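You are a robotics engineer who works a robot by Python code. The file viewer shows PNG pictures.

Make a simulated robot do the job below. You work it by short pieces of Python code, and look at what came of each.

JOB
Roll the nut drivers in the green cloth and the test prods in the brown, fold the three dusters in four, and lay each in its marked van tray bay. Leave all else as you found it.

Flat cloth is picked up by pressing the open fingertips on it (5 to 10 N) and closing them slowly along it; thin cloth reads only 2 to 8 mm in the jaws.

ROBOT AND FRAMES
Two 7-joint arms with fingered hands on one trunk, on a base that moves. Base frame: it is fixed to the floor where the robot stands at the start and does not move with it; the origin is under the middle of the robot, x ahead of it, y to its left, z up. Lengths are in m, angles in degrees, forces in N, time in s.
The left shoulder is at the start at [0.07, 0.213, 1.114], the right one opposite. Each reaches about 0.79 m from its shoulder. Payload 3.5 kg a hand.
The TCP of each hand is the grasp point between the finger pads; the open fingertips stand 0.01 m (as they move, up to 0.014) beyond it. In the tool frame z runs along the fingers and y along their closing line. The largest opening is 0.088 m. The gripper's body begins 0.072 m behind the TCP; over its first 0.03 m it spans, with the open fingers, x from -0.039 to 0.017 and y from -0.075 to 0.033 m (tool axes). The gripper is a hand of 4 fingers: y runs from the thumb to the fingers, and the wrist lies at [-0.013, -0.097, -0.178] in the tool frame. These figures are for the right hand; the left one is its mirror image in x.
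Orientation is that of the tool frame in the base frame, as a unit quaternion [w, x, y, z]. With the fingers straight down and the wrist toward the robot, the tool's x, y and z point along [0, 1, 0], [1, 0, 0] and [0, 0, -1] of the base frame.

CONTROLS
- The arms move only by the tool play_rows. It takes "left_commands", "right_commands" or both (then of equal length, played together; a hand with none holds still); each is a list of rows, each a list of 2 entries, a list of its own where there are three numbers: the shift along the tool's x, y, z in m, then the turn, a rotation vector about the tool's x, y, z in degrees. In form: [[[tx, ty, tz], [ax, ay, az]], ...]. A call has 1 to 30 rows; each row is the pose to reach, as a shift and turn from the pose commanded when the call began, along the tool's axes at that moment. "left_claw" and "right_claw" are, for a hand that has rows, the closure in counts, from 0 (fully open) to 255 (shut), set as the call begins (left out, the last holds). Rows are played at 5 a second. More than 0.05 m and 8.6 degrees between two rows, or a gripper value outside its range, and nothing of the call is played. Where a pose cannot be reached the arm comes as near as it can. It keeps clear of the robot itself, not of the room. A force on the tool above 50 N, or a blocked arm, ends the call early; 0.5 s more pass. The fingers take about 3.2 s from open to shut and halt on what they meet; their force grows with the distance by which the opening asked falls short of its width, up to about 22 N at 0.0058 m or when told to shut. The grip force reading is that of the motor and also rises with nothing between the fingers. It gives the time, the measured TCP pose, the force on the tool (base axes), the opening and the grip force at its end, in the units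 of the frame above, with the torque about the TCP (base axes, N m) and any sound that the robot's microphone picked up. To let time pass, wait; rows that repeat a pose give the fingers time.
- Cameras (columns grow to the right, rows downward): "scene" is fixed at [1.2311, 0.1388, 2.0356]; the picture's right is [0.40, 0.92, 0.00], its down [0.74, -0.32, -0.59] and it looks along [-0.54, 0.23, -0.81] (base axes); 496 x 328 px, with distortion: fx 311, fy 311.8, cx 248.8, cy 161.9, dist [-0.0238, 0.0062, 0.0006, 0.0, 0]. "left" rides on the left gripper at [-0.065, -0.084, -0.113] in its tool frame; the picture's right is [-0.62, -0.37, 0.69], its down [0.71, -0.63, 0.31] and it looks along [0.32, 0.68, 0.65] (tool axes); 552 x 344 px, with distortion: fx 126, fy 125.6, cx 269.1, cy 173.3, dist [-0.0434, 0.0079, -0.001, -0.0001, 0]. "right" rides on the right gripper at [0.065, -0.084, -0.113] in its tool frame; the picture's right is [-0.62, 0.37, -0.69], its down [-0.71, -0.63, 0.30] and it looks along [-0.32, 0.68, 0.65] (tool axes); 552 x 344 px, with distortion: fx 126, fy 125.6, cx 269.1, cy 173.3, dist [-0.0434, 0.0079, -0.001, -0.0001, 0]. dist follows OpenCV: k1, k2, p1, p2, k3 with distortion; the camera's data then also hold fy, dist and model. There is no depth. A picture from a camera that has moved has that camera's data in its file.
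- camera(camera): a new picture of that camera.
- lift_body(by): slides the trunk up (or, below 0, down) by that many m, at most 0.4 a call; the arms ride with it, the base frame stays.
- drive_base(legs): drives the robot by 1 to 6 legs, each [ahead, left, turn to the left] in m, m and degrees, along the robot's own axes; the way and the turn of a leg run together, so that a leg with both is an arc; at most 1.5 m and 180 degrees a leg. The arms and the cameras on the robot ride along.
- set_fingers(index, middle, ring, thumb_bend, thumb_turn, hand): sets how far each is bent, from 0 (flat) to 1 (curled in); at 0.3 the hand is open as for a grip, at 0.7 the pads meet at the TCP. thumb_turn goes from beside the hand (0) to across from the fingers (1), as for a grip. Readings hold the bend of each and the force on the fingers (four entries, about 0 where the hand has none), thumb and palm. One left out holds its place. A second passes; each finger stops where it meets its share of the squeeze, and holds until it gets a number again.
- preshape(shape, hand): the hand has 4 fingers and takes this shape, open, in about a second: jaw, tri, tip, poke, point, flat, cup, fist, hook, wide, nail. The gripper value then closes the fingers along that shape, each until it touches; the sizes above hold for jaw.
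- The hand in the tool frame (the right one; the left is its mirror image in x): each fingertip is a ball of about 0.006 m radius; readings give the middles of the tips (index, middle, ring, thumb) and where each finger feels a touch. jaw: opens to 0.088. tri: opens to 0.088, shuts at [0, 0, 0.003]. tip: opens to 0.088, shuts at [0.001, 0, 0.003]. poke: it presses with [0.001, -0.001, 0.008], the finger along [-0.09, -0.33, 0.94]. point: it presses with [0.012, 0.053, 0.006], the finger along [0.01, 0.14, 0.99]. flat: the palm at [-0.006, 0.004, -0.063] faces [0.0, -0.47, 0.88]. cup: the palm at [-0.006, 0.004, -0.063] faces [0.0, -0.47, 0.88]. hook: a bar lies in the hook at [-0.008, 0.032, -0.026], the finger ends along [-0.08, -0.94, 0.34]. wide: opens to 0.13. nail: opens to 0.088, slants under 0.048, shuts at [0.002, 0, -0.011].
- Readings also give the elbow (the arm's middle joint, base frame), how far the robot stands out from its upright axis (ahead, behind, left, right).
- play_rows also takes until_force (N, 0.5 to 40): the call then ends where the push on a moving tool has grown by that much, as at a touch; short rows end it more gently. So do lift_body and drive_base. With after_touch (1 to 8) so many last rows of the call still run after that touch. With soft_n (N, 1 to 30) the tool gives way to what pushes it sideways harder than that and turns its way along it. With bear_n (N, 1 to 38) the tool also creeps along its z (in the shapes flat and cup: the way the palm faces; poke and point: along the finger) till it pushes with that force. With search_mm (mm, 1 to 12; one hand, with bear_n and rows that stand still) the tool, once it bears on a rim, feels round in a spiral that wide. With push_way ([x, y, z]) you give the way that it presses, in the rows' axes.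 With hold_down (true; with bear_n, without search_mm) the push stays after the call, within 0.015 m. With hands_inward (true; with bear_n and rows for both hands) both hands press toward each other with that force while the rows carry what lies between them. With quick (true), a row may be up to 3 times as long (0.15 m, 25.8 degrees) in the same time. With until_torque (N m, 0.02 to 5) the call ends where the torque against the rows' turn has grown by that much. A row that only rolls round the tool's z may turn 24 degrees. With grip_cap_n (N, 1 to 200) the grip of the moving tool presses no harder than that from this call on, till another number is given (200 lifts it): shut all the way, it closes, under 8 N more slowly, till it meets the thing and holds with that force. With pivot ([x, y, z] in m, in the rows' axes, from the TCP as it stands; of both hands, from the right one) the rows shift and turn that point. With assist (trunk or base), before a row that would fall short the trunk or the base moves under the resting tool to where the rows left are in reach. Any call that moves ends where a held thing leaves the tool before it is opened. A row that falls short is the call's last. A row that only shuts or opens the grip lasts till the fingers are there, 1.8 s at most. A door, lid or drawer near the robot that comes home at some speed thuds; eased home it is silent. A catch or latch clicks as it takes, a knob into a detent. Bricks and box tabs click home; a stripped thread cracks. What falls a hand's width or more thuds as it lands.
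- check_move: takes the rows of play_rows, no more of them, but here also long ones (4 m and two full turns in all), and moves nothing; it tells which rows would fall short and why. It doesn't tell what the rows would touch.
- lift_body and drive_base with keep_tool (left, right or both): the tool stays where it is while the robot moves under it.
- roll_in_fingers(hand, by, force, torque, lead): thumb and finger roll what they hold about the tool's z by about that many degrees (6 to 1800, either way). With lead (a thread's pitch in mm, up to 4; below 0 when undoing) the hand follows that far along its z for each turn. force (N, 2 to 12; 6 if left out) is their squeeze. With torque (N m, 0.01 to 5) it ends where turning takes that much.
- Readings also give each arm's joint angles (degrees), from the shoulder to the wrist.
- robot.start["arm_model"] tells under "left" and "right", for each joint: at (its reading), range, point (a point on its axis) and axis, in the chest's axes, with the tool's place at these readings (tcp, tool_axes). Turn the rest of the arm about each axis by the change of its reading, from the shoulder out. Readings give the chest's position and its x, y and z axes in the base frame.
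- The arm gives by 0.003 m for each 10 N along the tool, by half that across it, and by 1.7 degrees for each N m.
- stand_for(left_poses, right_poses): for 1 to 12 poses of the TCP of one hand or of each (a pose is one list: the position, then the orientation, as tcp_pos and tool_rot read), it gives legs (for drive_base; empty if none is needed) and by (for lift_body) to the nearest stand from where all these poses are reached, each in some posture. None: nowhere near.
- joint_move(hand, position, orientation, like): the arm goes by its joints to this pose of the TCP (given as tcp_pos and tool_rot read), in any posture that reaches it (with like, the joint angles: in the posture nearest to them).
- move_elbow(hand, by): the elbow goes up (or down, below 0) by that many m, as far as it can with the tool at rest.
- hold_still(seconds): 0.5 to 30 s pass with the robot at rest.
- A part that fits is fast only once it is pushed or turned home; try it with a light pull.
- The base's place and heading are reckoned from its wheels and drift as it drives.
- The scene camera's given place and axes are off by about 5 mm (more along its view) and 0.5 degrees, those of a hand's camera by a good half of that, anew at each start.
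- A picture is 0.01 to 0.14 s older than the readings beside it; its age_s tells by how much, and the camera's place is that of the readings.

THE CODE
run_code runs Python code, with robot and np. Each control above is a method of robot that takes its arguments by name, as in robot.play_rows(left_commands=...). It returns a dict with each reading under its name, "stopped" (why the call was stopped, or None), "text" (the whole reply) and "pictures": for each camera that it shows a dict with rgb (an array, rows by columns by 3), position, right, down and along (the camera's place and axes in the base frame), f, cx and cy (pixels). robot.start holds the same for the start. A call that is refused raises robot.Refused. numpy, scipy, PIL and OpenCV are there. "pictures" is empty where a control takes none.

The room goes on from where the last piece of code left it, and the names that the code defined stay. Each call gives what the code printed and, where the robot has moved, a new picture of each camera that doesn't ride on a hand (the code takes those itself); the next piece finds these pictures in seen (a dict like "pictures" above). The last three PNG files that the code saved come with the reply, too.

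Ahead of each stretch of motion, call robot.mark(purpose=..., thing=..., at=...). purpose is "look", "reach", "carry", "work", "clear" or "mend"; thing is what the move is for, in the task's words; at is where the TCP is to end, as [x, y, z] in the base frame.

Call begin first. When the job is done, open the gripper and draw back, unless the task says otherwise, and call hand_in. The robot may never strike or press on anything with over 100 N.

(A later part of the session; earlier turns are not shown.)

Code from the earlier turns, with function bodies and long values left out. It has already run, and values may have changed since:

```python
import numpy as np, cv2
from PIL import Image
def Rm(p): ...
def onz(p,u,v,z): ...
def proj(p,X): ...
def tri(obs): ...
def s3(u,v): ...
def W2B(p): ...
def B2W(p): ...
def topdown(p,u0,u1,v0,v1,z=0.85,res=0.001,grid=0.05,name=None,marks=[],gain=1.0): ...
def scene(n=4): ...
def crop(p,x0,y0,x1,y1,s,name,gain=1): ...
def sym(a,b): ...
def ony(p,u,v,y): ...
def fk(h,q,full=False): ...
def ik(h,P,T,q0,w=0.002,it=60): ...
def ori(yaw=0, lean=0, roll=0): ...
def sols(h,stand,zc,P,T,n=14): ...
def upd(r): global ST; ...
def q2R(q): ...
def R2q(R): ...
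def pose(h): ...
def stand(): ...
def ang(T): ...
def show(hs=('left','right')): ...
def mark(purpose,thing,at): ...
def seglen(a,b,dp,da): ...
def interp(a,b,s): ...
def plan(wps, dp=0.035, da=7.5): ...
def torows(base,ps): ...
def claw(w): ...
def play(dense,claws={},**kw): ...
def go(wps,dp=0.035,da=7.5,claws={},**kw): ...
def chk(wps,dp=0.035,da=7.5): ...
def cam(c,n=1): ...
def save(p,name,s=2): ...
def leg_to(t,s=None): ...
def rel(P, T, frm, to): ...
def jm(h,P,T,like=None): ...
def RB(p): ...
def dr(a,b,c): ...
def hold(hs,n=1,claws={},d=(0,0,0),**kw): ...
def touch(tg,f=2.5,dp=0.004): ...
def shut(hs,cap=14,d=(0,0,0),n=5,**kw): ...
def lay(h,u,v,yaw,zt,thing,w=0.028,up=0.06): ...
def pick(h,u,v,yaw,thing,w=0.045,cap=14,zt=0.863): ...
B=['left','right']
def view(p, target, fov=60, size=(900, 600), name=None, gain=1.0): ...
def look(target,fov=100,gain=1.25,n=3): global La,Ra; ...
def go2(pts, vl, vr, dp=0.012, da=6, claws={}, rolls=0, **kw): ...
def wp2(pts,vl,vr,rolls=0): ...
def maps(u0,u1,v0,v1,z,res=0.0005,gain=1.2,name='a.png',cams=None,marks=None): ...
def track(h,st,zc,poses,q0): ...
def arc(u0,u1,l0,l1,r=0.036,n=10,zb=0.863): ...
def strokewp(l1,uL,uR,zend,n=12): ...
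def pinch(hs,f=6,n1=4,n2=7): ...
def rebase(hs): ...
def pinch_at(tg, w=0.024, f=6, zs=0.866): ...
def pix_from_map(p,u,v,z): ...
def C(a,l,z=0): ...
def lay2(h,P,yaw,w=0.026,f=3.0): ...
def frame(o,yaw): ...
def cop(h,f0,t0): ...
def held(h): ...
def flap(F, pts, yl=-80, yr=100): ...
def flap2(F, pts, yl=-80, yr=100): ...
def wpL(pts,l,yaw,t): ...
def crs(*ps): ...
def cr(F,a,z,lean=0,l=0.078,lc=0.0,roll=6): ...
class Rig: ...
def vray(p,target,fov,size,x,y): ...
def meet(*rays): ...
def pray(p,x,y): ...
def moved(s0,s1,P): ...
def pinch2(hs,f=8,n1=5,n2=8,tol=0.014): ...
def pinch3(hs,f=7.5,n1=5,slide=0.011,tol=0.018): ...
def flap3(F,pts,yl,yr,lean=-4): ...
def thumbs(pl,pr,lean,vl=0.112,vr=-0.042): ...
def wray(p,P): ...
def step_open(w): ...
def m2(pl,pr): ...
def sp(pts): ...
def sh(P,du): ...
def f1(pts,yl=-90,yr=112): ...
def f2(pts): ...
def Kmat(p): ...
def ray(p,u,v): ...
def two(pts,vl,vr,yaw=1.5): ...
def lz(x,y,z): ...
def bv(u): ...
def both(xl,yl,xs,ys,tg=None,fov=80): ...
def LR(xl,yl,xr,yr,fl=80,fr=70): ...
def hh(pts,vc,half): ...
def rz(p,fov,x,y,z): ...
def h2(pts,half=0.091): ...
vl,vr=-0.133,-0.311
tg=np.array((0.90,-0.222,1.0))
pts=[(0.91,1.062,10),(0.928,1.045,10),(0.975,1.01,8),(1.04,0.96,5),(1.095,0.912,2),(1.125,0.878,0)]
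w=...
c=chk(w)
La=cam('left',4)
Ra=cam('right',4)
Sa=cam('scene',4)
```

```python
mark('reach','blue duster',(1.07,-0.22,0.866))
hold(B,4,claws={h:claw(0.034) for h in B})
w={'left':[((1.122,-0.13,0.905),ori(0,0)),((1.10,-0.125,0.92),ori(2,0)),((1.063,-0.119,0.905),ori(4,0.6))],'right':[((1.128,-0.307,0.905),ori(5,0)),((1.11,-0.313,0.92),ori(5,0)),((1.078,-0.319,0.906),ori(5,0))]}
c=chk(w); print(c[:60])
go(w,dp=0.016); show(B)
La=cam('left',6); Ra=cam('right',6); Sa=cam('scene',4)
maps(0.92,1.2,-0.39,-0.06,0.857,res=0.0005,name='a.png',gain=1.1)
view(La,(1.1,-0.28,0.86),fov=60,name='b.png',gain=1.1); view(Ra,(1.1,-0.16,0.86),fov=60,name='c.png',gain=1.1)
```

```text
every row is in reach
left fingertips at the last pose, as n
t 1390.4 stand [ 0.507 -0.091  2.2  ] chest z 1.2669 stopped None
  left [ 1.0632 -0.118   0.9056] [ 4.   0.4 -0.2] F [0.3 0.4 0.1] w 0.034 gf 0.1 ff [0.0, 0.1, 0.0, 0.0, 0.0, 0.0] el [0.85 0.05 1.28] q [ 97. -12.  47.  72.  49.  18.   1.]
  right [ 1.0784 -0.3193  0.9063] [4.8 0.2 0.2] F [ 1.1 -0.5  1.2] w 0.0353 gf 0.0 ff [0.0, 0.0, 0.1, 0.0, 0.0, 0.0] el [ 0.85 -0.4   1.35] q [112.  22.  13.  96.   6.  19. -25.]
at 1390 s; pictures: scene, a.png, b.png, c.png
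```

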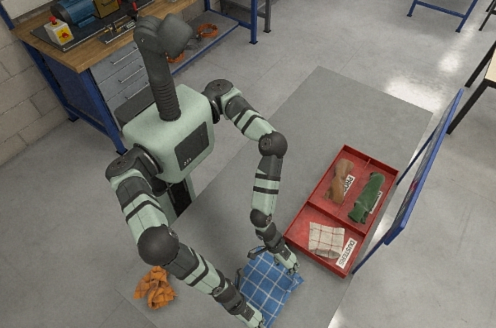

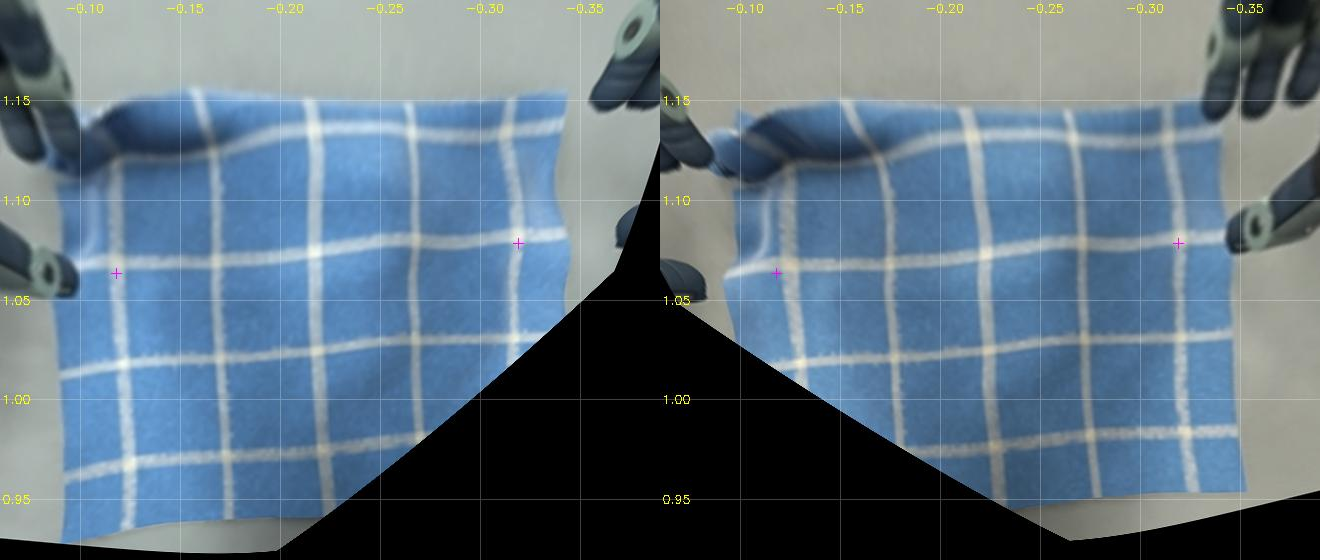

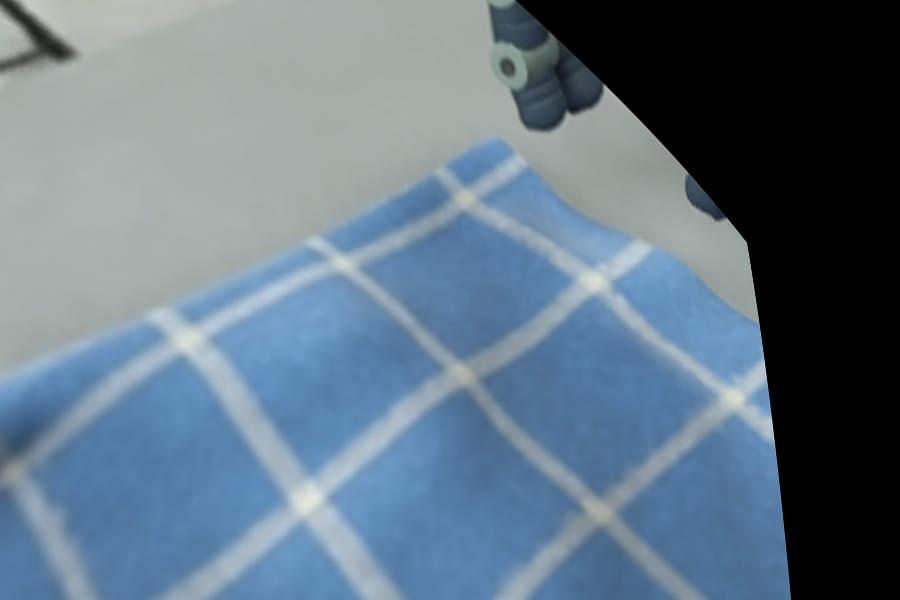

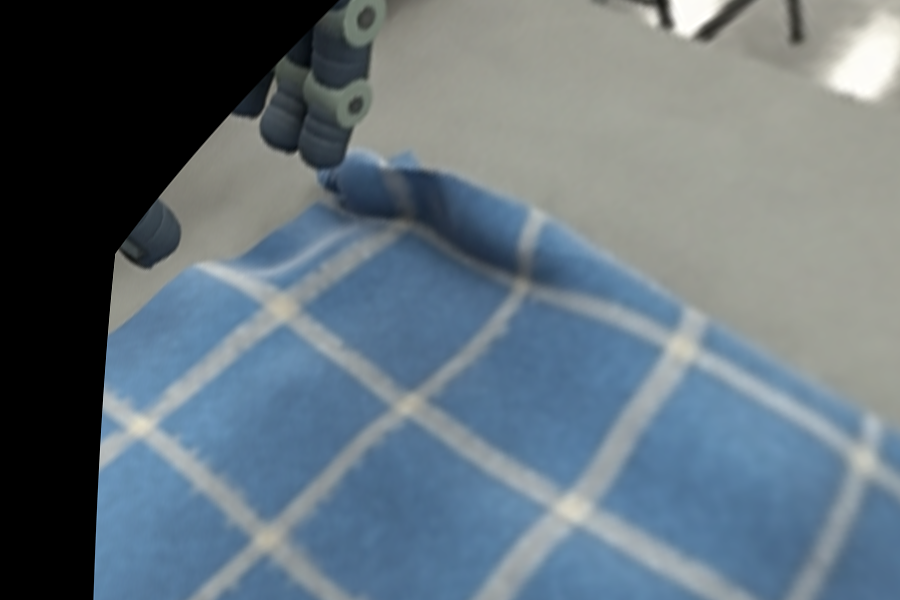

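```python
go({'left':[((1.0635,-0.12,0.88),ori(3,0.3)),((1.0635,-0.12,0.865),ori(3,0.3))],'right':[((1.073,-0.317,0.881),ori(3,-0.5)),((1.073,-0.317,0.866),ori(3,-0.5))]},dp=0.016); show(B)
g=pinch2(B); show(B)
La=cam('left',4); Ra=cam('right',4)
maps(0.92,1.2,-0.39,-0.06,0.857,res=0.0005,name='a.png',gain=1.1)
```

```text
t 1391.4 stand [ 0.507 -0.091  2.2  ] chest z 1.267 stopped None
  left [ 1.0637 -0.1207  0.8646] [ 3.   0.5 -0. ] F [0.2 0.1 0.1] w 0.034 gf 0.2 ff [0.1, 0.0, 0.0, 0.1, 0.1, 0.0] el [0.85 0.04 1.25] q [ 91. -14.  43.  66.  45.  18.  -2.]
  right [ 1.0728 -0.3178  0.8659] [ 3.4 -0.6 -0.3] F [ 0.7 -0.6  1.2] w 0.0353 gf 0.1 ff [0.1, 0.2, 0.0, 0.1, 0.0, 0.0] el [ 0.86 -0.39  1.31] q [105.  21.  13.  93.   4.  23. -23.]
cop {'left': (array([ 0.8,  0.6, -9.2]), array([-0.0007,  0.0166])), 'right': (array([ 0.6,  0.2, -7. ]), array([0.0051, 0.0264]))}
cop {'left': (array([ 0.5,  0.1, -7. ]), array([ 0.0031, -0.008 ])), 'right': (array([ 0.1,  0. , -8.3]), array([ 0.0005, -0.0201]))}
gap {'left': 0.0097, 'right': 0.0085}
t 1399.3 stand [ 0.507 -0.091  2.2  ] chest z 1.2669 stopped None
  left [ 1.0627 -0.1216  0.8623] [ 3.2 -1.  -0.4] F [-0.4 -0.1  8.9] w 0.0 gf 20.6 ff [0.0, 0.0, 0.0, 0.0, 0.0, 0.1] el [0.85 0.04 1.25] q [ 90. -15.  43.  65.  44.  20.  -1.]
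  right [ 1.0733 -0.3165  0.863 ] [ 3.5 -1.1 -0.3] F [ 0.6 -0.1  8.1] w 0.0 gf 20.4 ff [0.0, 0.1, 0.1, 0.0, 0.0, 0.0] el [ 0.86 -0.39  1.31] q [104.  20.  13.  91.   4.  24. -23.]
at 1399 s; pictures: scene, a.png
```

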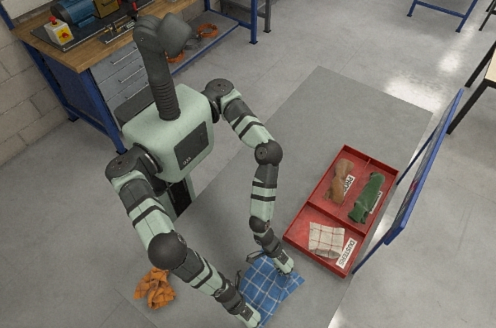

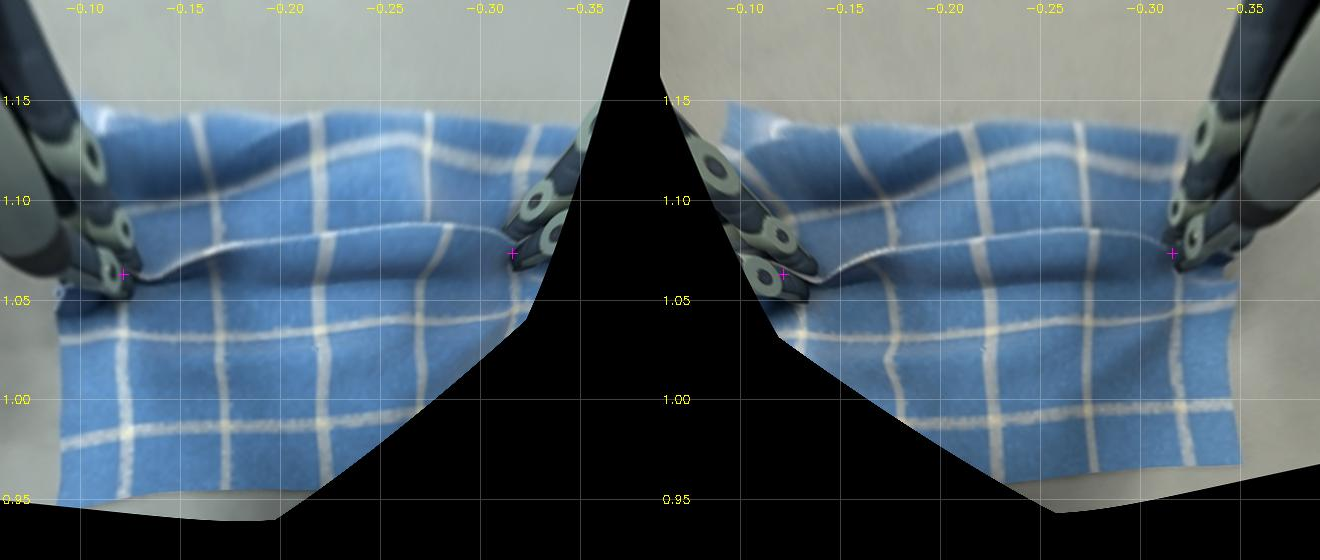

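```python
mark('work','blue duster',(0.91,-0.219,1.01))
vl,vr=-0.122,-0.3155
w=two([(1.067,0.89,-1),(1.06,0.95,0),(1.02,1.005,0),(0.96,1.015,2),(0.905,1.01,3)],vl,vr,3)
c=chk(w); print(c[:300])
if c.startswith('every'):
    go(w,dp=0.016); show(B); print([held(h) for h in B])
La=cam('left',4); Ra=cam('right',4); Sa=cam('scene',8)
tg=np.array((0.905,-0.219,0.95))
view(La,tg,fov=90,name='a.png',gain=1.3); view(Ra,tg,fov=90,name='b.png',gain=1.3); crop(Sa,190,220,300,328,7,'c.png',1.2)
```

```text
every row is in reach
left fingertips at the last pose, as now bent (base frame): [[0.838, 0.36, 1.003], [0.827, 0.373, 1.003], [0.819, 0.383, 1.006], [0.826, 0.36, 1.003]]
right fingertips at the last pose, as now bent (base frame): [[0.941, 0.209, 1.004], [0.948, 0.198, 1.004], [0.955, 0.184, 1.00
t 1404.1 stand [ 0.507 -0.091  2.2  ] chest z 1.2666 stopped None
  left [ 0.9002 -0.1222  1.0063] [3.  3.1 0.5] F [0.4 0.1 0. ] w 0.0 gf 19.8 ff [0.0, 0.0, 0.0, 0.1, 0.1, 0.0] el [0.83 0.05 1.39] q [118. -11.  64. 115.  71.  15.  36.]
  right [ 0.9109 -0.3168  1.0086] [2.8 3.4 0.1] F [ 0.8 -0.5  0.9] w 0.0 gf 19.9 ff [0.1, 0.0, 0.0, 0.1, 0.0, 0.0] el [ 0.76 -0.43  1.46] q [144.  28.   6. 141.  17.  31. -16.]
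[0.0088, 0.0091]
at 1405 s; pictures: scene, a.png, b.png, c.png
```

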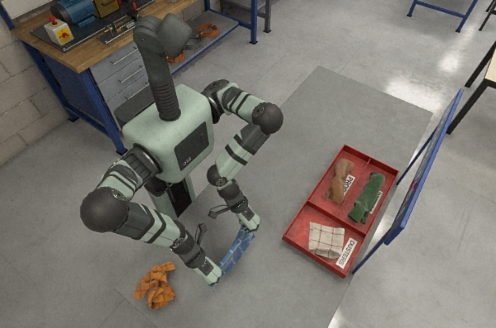

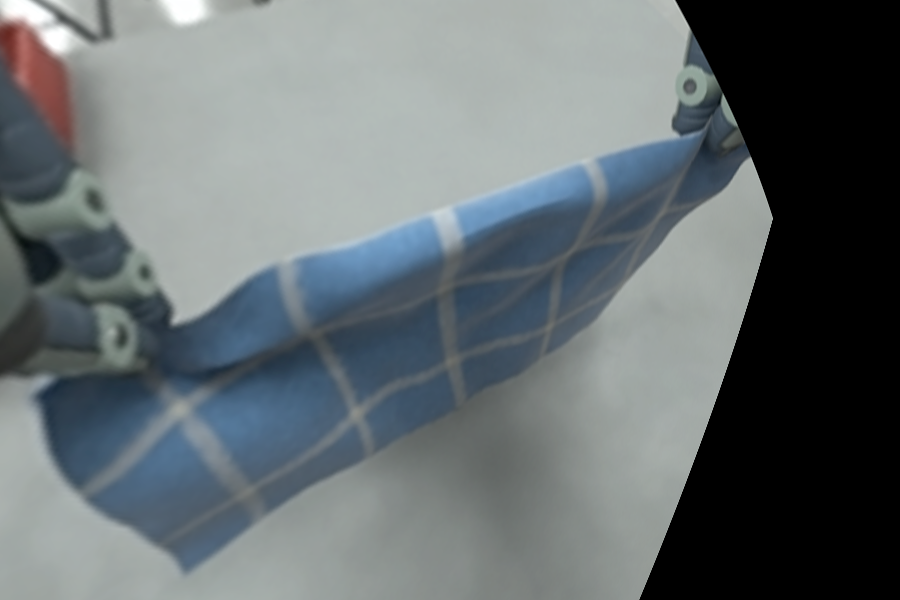

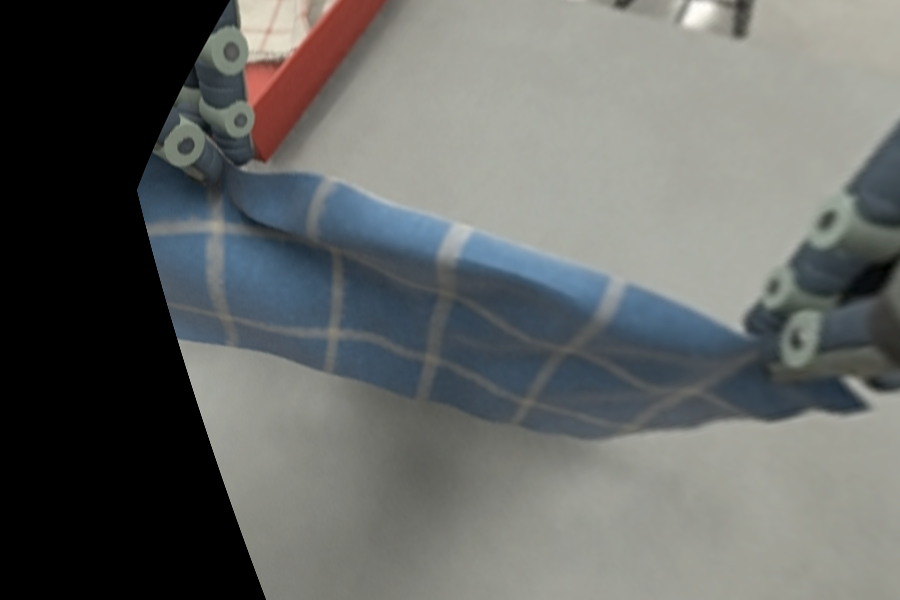

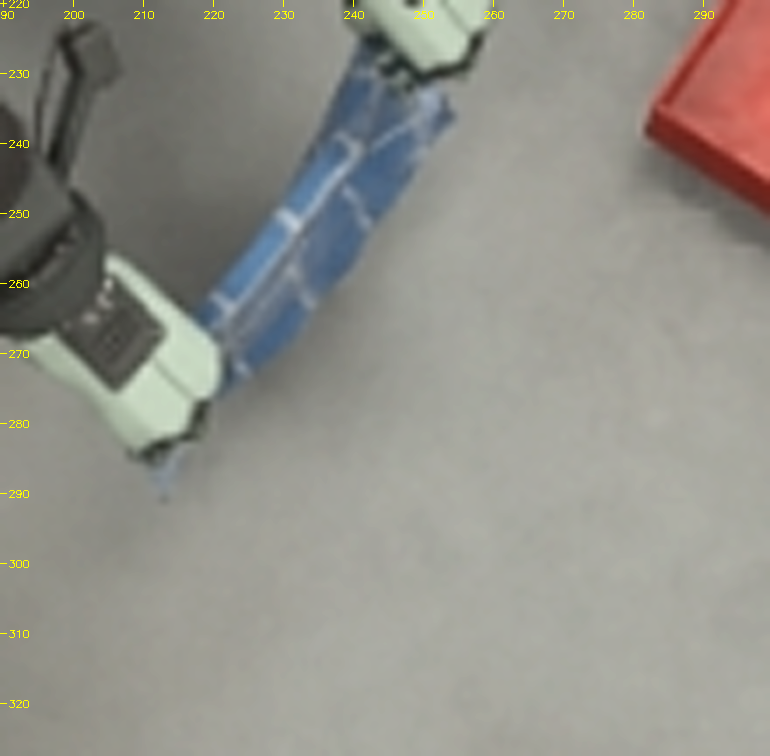

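```python
def LR(xl,yl,xr,yr,fl=90,fr=90): return meet(vray(La,tg,fl,(900,600),xl,yl),vray(Ra,tg,fr,(900,600),xr,yr))
print('mid bottom',LR(461,403,422,400)); print('left bottom',LR(258,520,230,345)); print('right bottom',LR(545,355,520,422)); print('apex',LR(445,212,460,228))
Sa=cam('scene',24)
off=np.array([0.05,0.04,0])
im=Image.fromarray(np.clip(Sa['rgb'].astype(float)*1.3,0,255).astype(np.uint8)).crop((205,222,262,295)).resize((57*13,73*13),Image.LANCZOS)
from PIL import ImageDraw
d=ImageDraw.Draw(im)
for z,col in ((1.01,'red'),(0.97,'yellow'),(0.92,'lime'),(0.89,'cyan')):
    for u in (0.905,0.93):
        P=proj(Sa,np.array([W2B(np.array((u,-0.219,z))-off)]))[0]; x=(P[0]+0.5-205)*13; y=(P[1]+0.5-222)*13; d.ellipse((x-3,y-3,x+3,y+3),outline=col)
im.save('a.png')
```

```text
mid bottom (array([ 0.8759, -0.2164,  0.8731]), [0.0016, 0.0016])
left bottom (array([ 0.853 , -0.1035,  0.8804]), [0.001, 0.001])
right bottom (array([ 0.887 , -0.2705,  0.8773]), [0.0002, 0.0002])
apex (array([ 0.9112, -0.2202,  1.0008]), [0.0019, 0.0019])
at 1405 s; pictures: a.png
```

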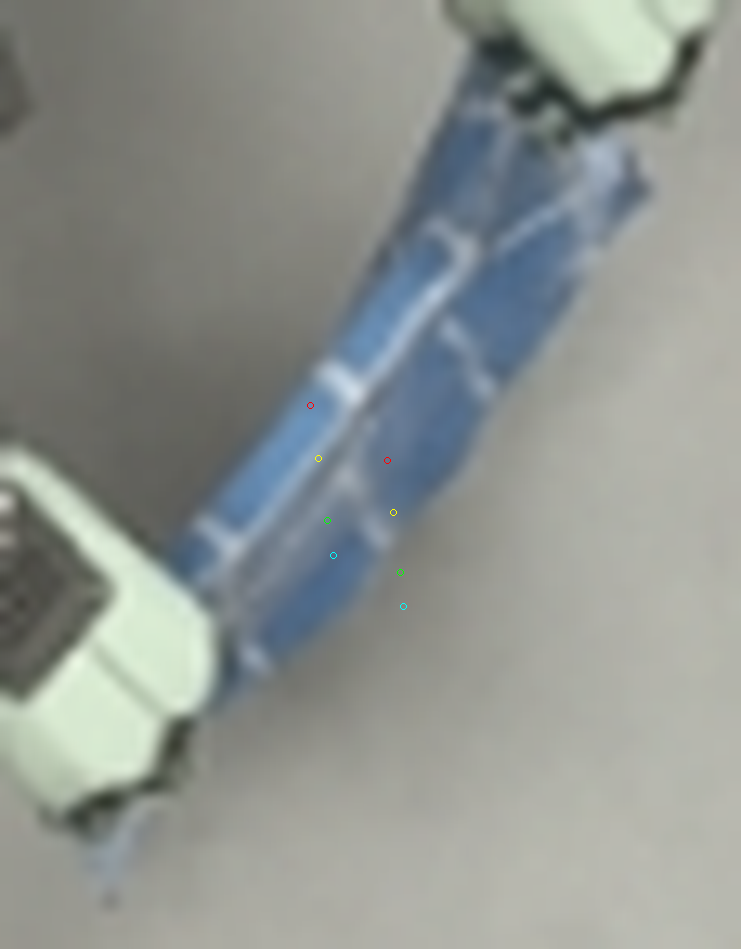

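```python
mark('mend','blue duster',(1.09,-0.219,1.01))
w=two([(0.915,0.978,3),(0.95,0.957,3),(1.005,0.952,3),(1.045,0.975,2),(1.07,1.015,0)],vl,vr,3)
c=chk(w); print(c[:300])
if c.startswith('every'):
    go({h:w[h][:3] for h in B},dp=0.016)
    La=cam('left',2); Ra=cam('right',2); Sa=cam('scene',4)
    crop(Sa,200,230,310,328,7,'c.png',1.2)
    go({h:w[h][3:] for h in B},dp=0.014); show(B); print([held(h) for h in B])
La=cam('left',4); Ra=cam('right',4); Sa=cam('scene',8)
tg=np.array((1.07,-0.219,0.95))
view(La,tg,fov=90,name='a.png',gain=1.3); view(Ra,tg,fov=90,name='b.png',gain=1.3)
```

```text
every row is in reach
left fingertips at the last pose, as now bent (base frame): [[0.979, 0.446, 1.011], [0.968, 0.459, 1.012], [0.96, 0.468, 1.015], [0.969, 0.445, 1.012]]
right fingertips at the last pose, as now bent (base frame): [[1.081, 0.296, 1.012], [1.088, 0.284, 1.012], [1.094, 0.27, 1.01
t 1409.2 stand [ 0.507 -0.091  2.2  ] chest z 1.2665 stopped None
  left [ 1.0643 -0.1229  1.0157] [ 3.  -0.1 -0.2] F [ 0.2  0.2 -0.3] w 0.0 gf 20.6 ff [0.1, 0.1, 0.0, 0.1, 0.0, 0.0] el [0.84 0.06 1.36] q [112.  -9.  54.  81.  56.  10.   2.]
  right [ 1.0745 -0.3157  1.0164] [ 2.8  0.3 -0. ] F [ 0.5 -0.7  0.4] w 0.0 gf 19.8 ff [0.0, 0.0, 0.0, 0.0, 0.0, 0.1] el [ 0.81 -0.4   1.43] q [132.  22.  13. 106.  15.  11. -19.]
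[0.0088, 0.0083]
at 1410 s; pictures: scene, c.png, a.png, b.png
```

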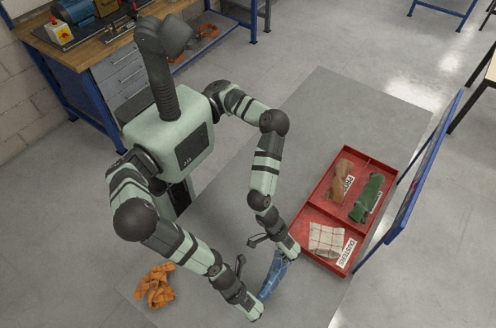

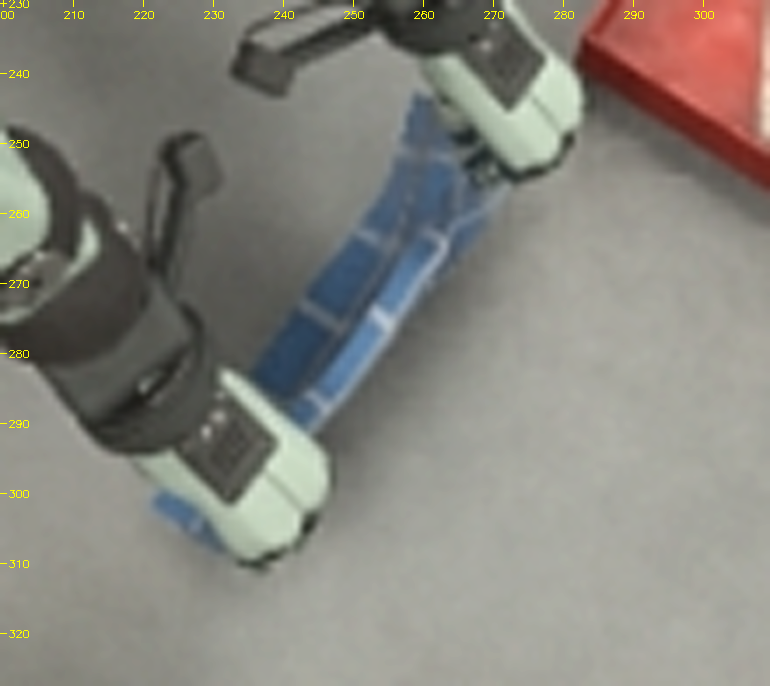

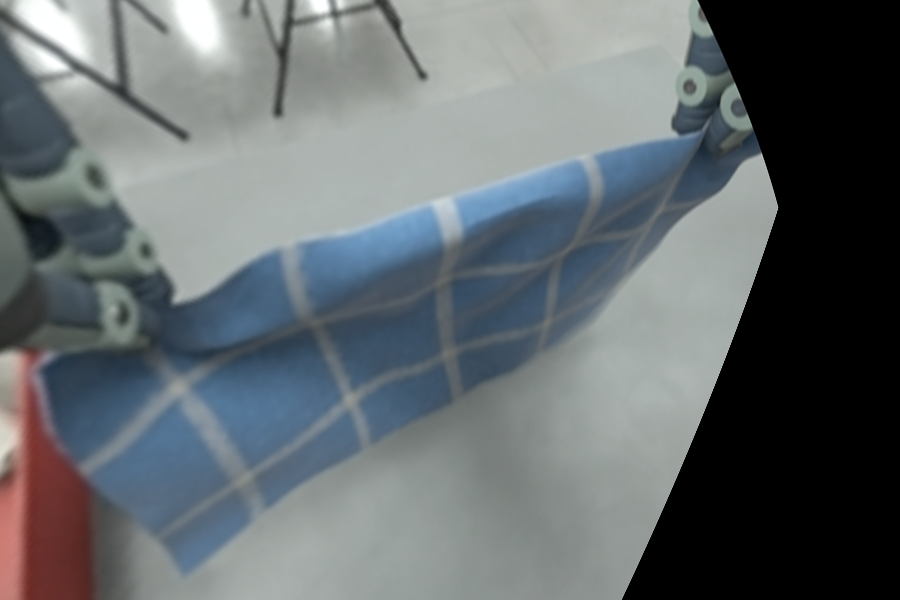

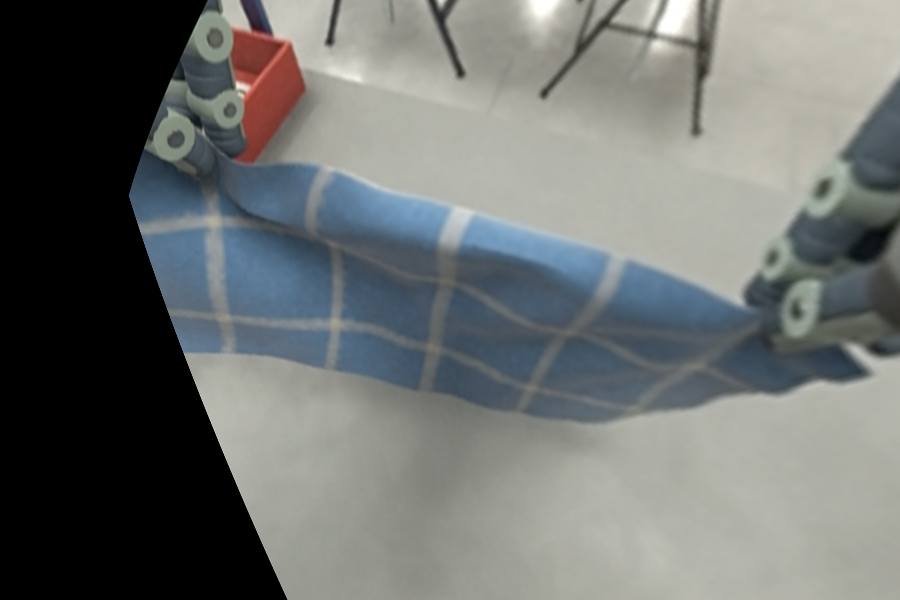

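```python
Sa=cam('scene',24)
Image.fromarray(np.clip(Sa['rgb'].astype(float)*1.3,0,255).astype(np.uint8)).crop((240,235,305,325)).resize((65*11,90*11),Image.LANCZOS).save('a.png')
La=cam('left',10); Ra=cam('right',10)
Image.fromarray(np.clip(La['rgb'].astype(float)*1.3,0,255).astype(np.uint8)).resize((552*2,344*2),Image.LANCZOS).save('b.png')
Image.fromarray(np.clip(Ra['rgb'].astype(float)*1.3,0,255).astype(np.uint8)).resize((552*2,344*2),Image.LANCZOS).save('c.png')
```

```text
at 1410 s; pictures: a.png, b.png, c.png
```

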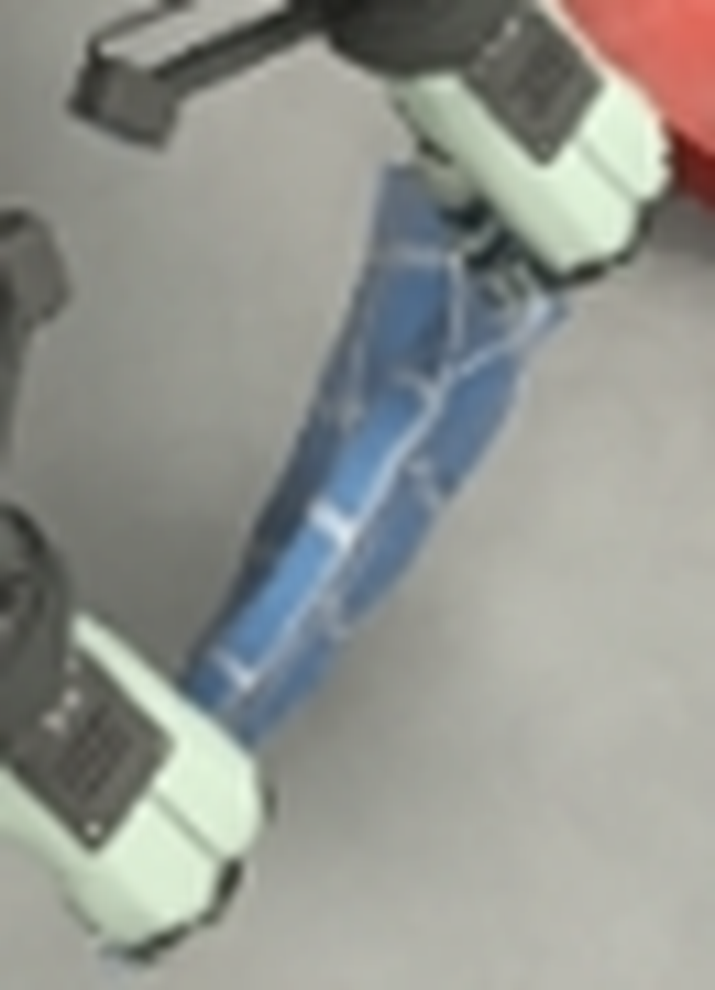

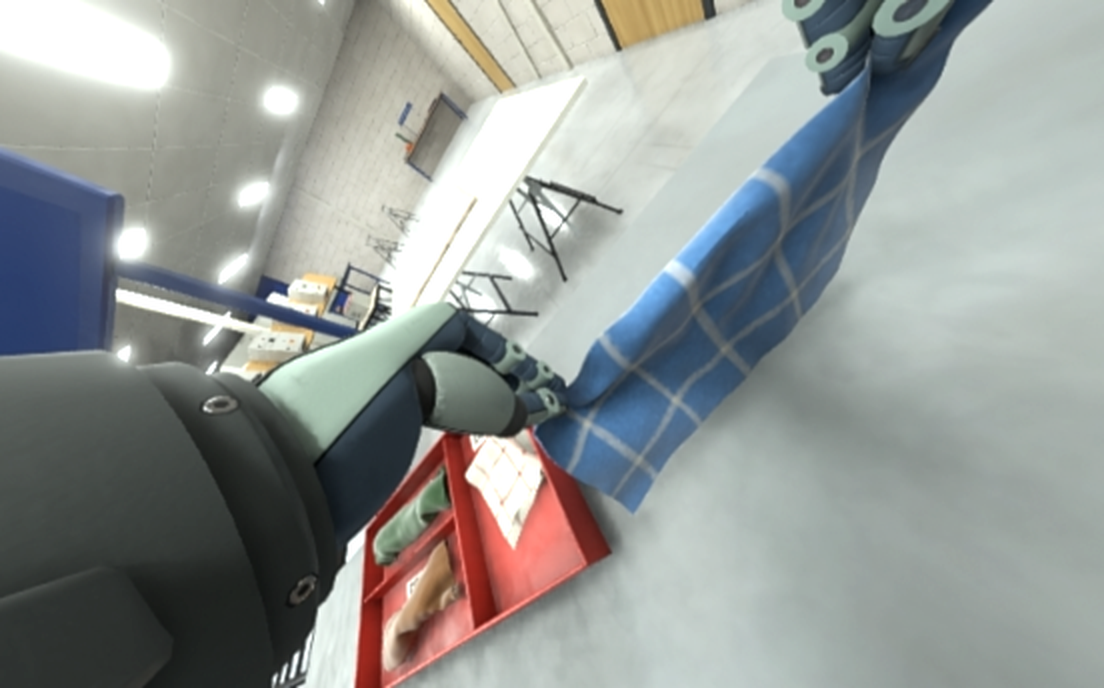

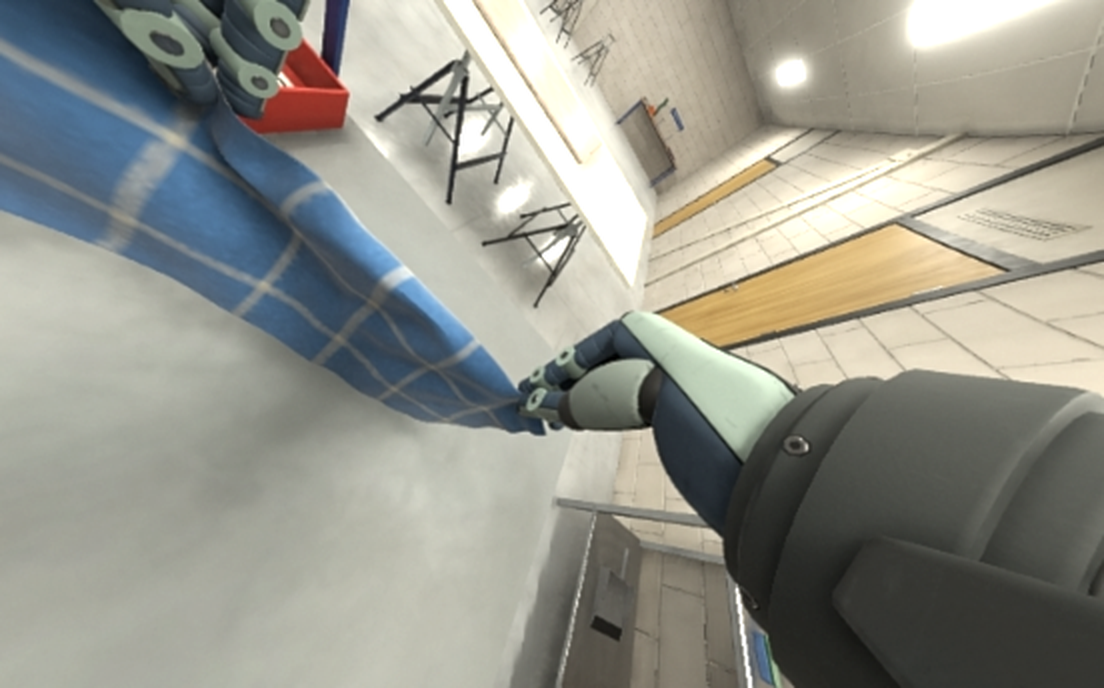

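```python
mark('mend','blue duster',(1.03,-0.219,1.02))
seq=[(1.07,1.05),(0.99,1.07),(1.0,1.02),(1.08,1.02),(1.06,1.06),(0.99,1.06),(1.0,1.02),(1.03,1.02),(1.03,1.02),(1.03,1.02)]
ww=two([(u,z,0) for u,z in seq],vl,vr,3)
print(chk(ww)[:80])
play({h:[(np.array(P),T) for P,T in ww[h]] for h in B},quick=True); show(B); print([held(h) for h in B])
La=cam('left',4); Ra=cam('right',4); Sa=cam('scene',8)
tg=np.array((1.03,-0.219,0.955))
view(La,tg,fov=90,name='a.png',gain=1.3); view(Ra,tg,fov=90,name='b.png',gain=1.3); crop(Sa,220,230,310,328,7,'c.png',1.2)
```

```text
every row is in reach
left fingertips at the last pose, as now bent (base frame)
t 1413.5 stand [ 0.507 -0.091  2.2  ] chest z 1.2675 stopped None
  left [ 1.0243 -0.122   1.0201] [3.2 0.1 0.2] F [ 0.2  0.1 -0.2] w 0.0 gf 20.0 ff [0.0, 0.0, 0.0, 0.0, 0.0, 0.0] el [0.84 0.07 1.37] q [113.  -7.  60.  91.  62.  14.   9.]
  right [ 1.0349 -0.3159  1.0199] [ 2.8 -0.3 -0.1] F [ 0.7 -0.6  0.9] w 0.0 gf 20.1 ff [0.0, 0.0, 0.0, 0.1, 0.1, 0.0] el [ 0.79 -0.42  1.44] q [136.  25.  12. 116.  16.  17. -19.]
[0.0088, 0.0091]
at 1415 s; pictures: scene, a.png, b.png, c.png
```

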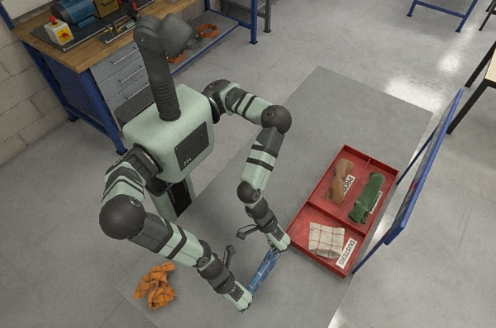

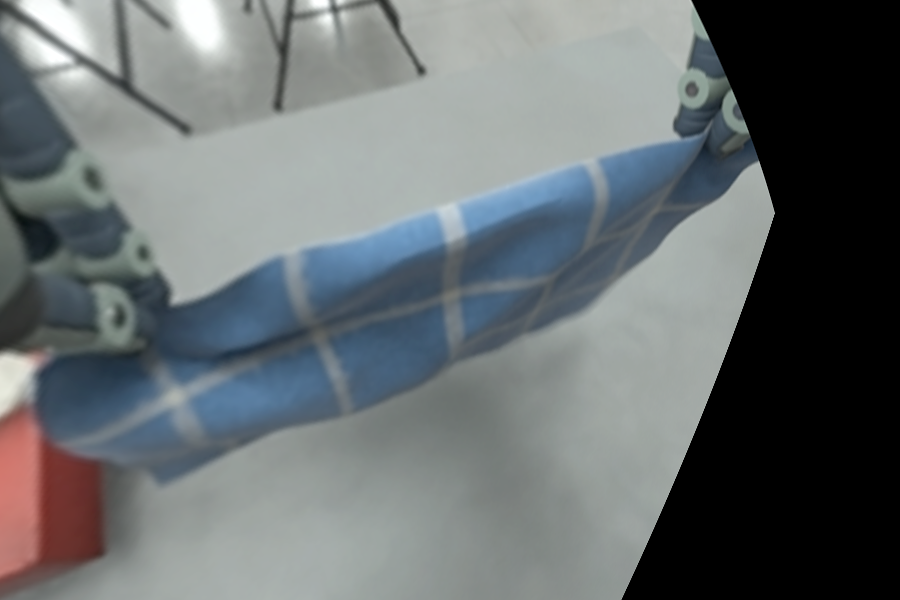

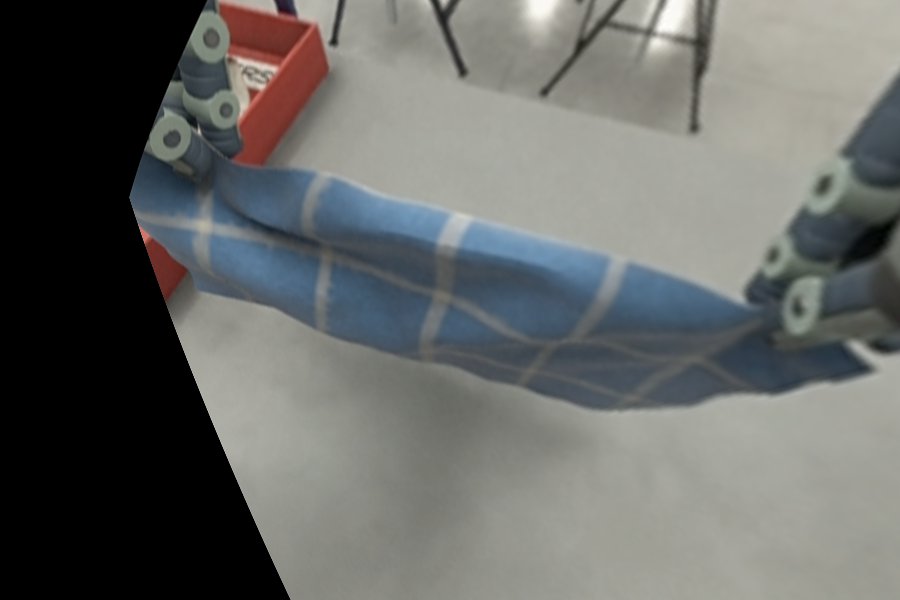

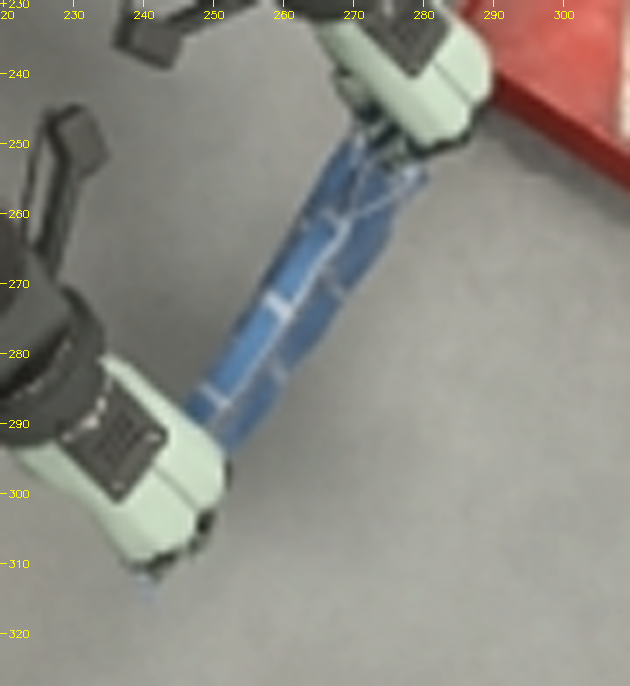

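```python
mark('mend','blue duster',(1.075,-0.219,0.874))
w=two([(0.97,1.01,2),(0.93,0.99,3),(0.94,0.974,5),(0.97,0.957,7),(1.01,0.927,9),(1.048,0.897,10),(1.075,0.876,10)],vl,vr,3)
c=chk(w); print(c[:300])
if c.startswith('every'):
    go(w,dp=0.016); show(B); print([held(h) for h in B])
    hold(B,4,claws={h:claw(0.034) for h in B})
    w={'left':[((1.07,-0.121,0.905),ori(3,6)),((1.045,-0.12,0.93),ori(-25,2)),((0.975,-0.118,0.92),ori(-84,0))],'right':[((1.08,-0.317,0.905),ori(3,6)),((1.055,-0.32,0.93),ori(30,2)),((0.985,-0.322,0.92),ori(90,0))]}
    c=chk(w); print(c[:100])
    if c.startswith('every'): go(w,dp=0.022); show(B)
La=cam('left',4); Ra=cam('right',4); Sa=cam('scene',8)
maps(0.9,1.14,-0.39,-0.06,0.857,res=0.0005,name='a.png',gain=1.1)
topdown(Sa,0.8,1.15,-0.45,-0.07,z=0.857,res=0.0005,name='b.png',gain=1.1)
```

```text
every row is in reach
left fingertips at the last pose, as now bent (base frame): [[0.983, 0.449, 0.872], [0.973, 0.462, 0.873], [0.964, 0.471, 0.876], [0.973, 0.448, 0.874]]
right fingertips at the last pose, as now bent (base frame): [[1.084, 0.298, 0.873], [1.092, 0.287, 0.873], [1.099, 0.273, 0.
t 1420.6 stand [ 0.507 -0.091  2.2  ] chest z 1.2665 stopped None
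  left [ 1.0719 -0.1206  0.8755] [2.7 9.5 0. ] F [0.1 0.2 0.1] w 0.0 gf 20.3 ff [0.0, 0.0, 0.0, 0.1, 0.1, 0.0] el [0.85 0.04 1.25] q [ 91. -15.  46.  56.  46.   3. -10.]
  right [ 1.0807 -0.3141  0.8769] [ 3.3 10.   0.2] F [ 0.9 -0.4  0.9] w 0.0 gf 20.3 ff [0.0, 0.1, 0.1, 0.0, 0.0, 0.1] el [ 0.86 -0.38  1.32] q [107.  18.  16.  85.  11.   5. -21.]
[0.0088, 0.0086]
every row is in reach
left fingertips at the last pose, as now bent (base frame): [[0.905, 0.383, 0.
t 1426.0 stand [ 0.507 -0.091  2.2  ] chest z 1.2658 stopped None
  left [ 0.9746 -0.118   0.9206] [-83.7   0.   -0.5] F [ 0.5  0.3 -0.1] w 0.0337 gf 0.0 ff [0.0, 0.0, 0.1, 0.1, 0.0, 0.1] el [0.86 0.14 1.32] q [106.   4.  33.  89.  -4. -14. -80.]
  right [ 0.9847 -0.3223  0.9198] [90.   0.2  0.1] F [ 0.6 -0.4  1. ] w 0.0347 gf 0.0 ff [0.1, 0.1, 0.0, 0.0, 0.0, 0.0] el [ 0.84 -0.43  1.34] q [113.  26.  -4.  88. -33. -34. -97.]
at 1426 s; pictures: scene, a.png, b.png
```

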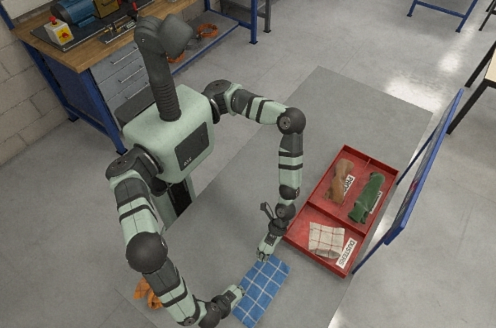

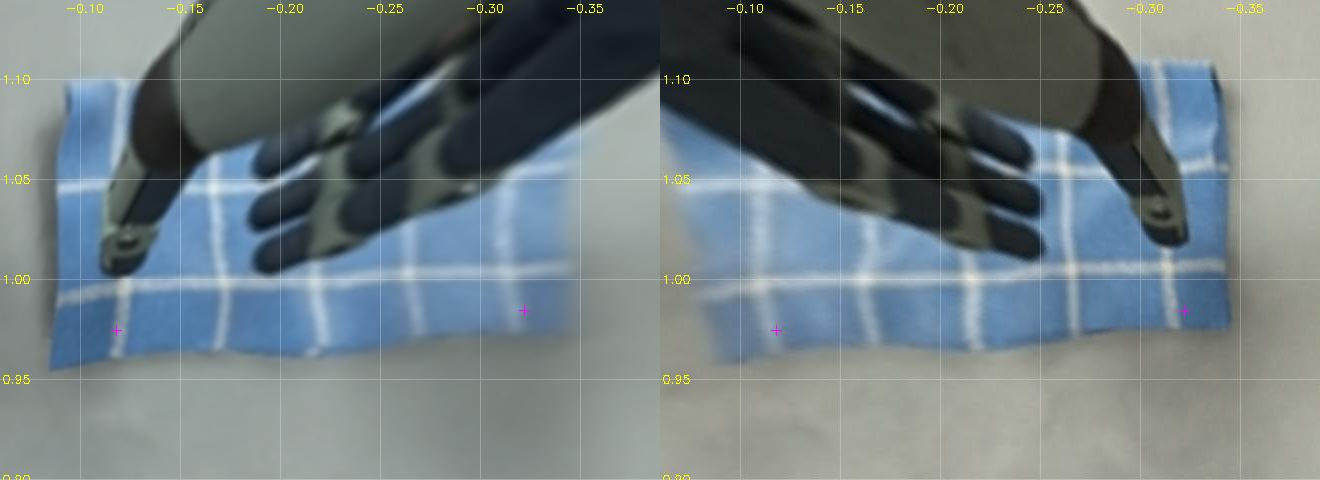

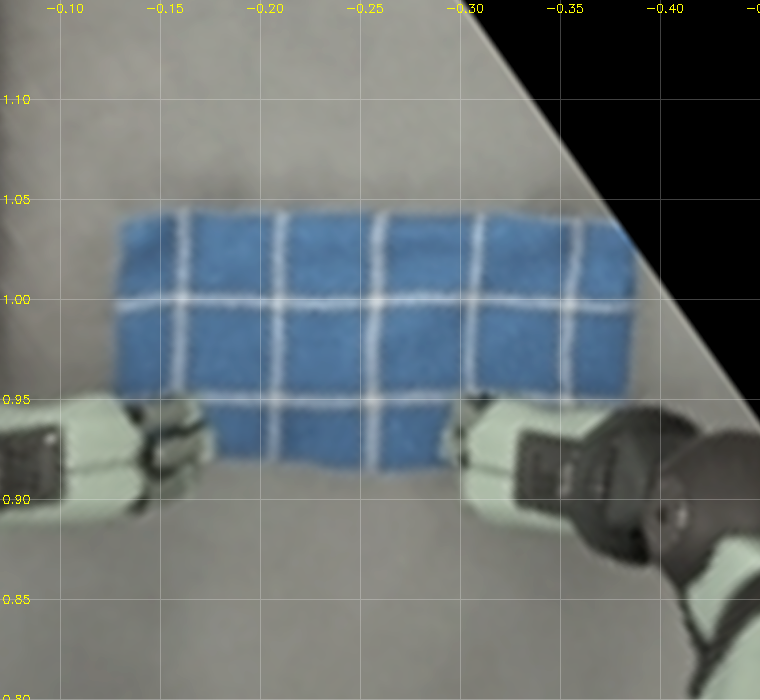

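```python
go({'left':[((0.977,-0.116,0.885),ori(-84,0)),((0.977,-0.116,0.865),ori(-84,0))],'right':[((0.991,-0.315,0.886),ori(91,-0.3)),((0.991,-0.315,0.866),ori(91,-0.3))]},dp=0.016); show(B)
g=pinch3(B,f=8,slide=0); show(B)
La=cam('left',4); Ra=cam('right',4)
maps(0.9,1.14,-0.39,-0.06,0.857,res=0.0005,name='a.png',gain=1.1)
```

```text
t 1427.4 stand [ 0.507 -0.091  2.2  ] chest z 1.2658 stopped None
  left [ 0.9768 -0.1168  0.8645] [-84.2  -0.    0.1] F [ 0.3  0.3 -0.1] w 0.0337 gf 0.0 ff [0.0, 0.0, 0.1, 0.0, 0.1, 0.1] el [0.86 0.13 1.28] q [ 97.   2.  30.  81.  -7. -13. -83.]
  right [ 0.9915 -0.3146  0.8659] [91.  -0.6  0.2] F [ 0.9 -0.6  0.8] w 0.0347 gf 0.0 ff [0.1, 0.0, 0.0, 0.0, 0.1, 0.0] el [ 0.85 -0.42  1.29] q [101.  26.   1.  78. -34. -33. -97.]
cop {'left': (array([-0.4, -0.8, -8.3]), array([-0.001 , -0.0033])), 'right': (array([ 0.5, -1. , -8.8]), array([-0.0021, -0.0134]))}
gap {'left': 0.0148, 'right': 0.0119}
t 1433.1 stand [ 0.507 -0.091  2.2  ] chest z 1.266 stopped None
  left [ 0.9781 -0.1177  0.8622] [-84.3  -0.4   0.5] F [ 1.1 -1.3  7.4] w 0.0 gf 20.2 ff [0.0, 0.0, 0.0, 0.1, 0.0, 0.1] el [0.86 0.13 1.27] q [ 96.   1.  30.  80.  -7. -13. -84.]
  right [ 0.9918 -0.3133  0.8634] [91.  -0.9 -0.1] F [1.9 0.  9.6] w 0.0 gf 20.0 ff [0.1, 0.0, 0.0, 0.0, 0.1, 0.1] el [ 0.85 -0.42  1.28] q [100.  26.   2.  77. -35. -33. -97.]
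at 1433 s; pictures: scene, a.png
```

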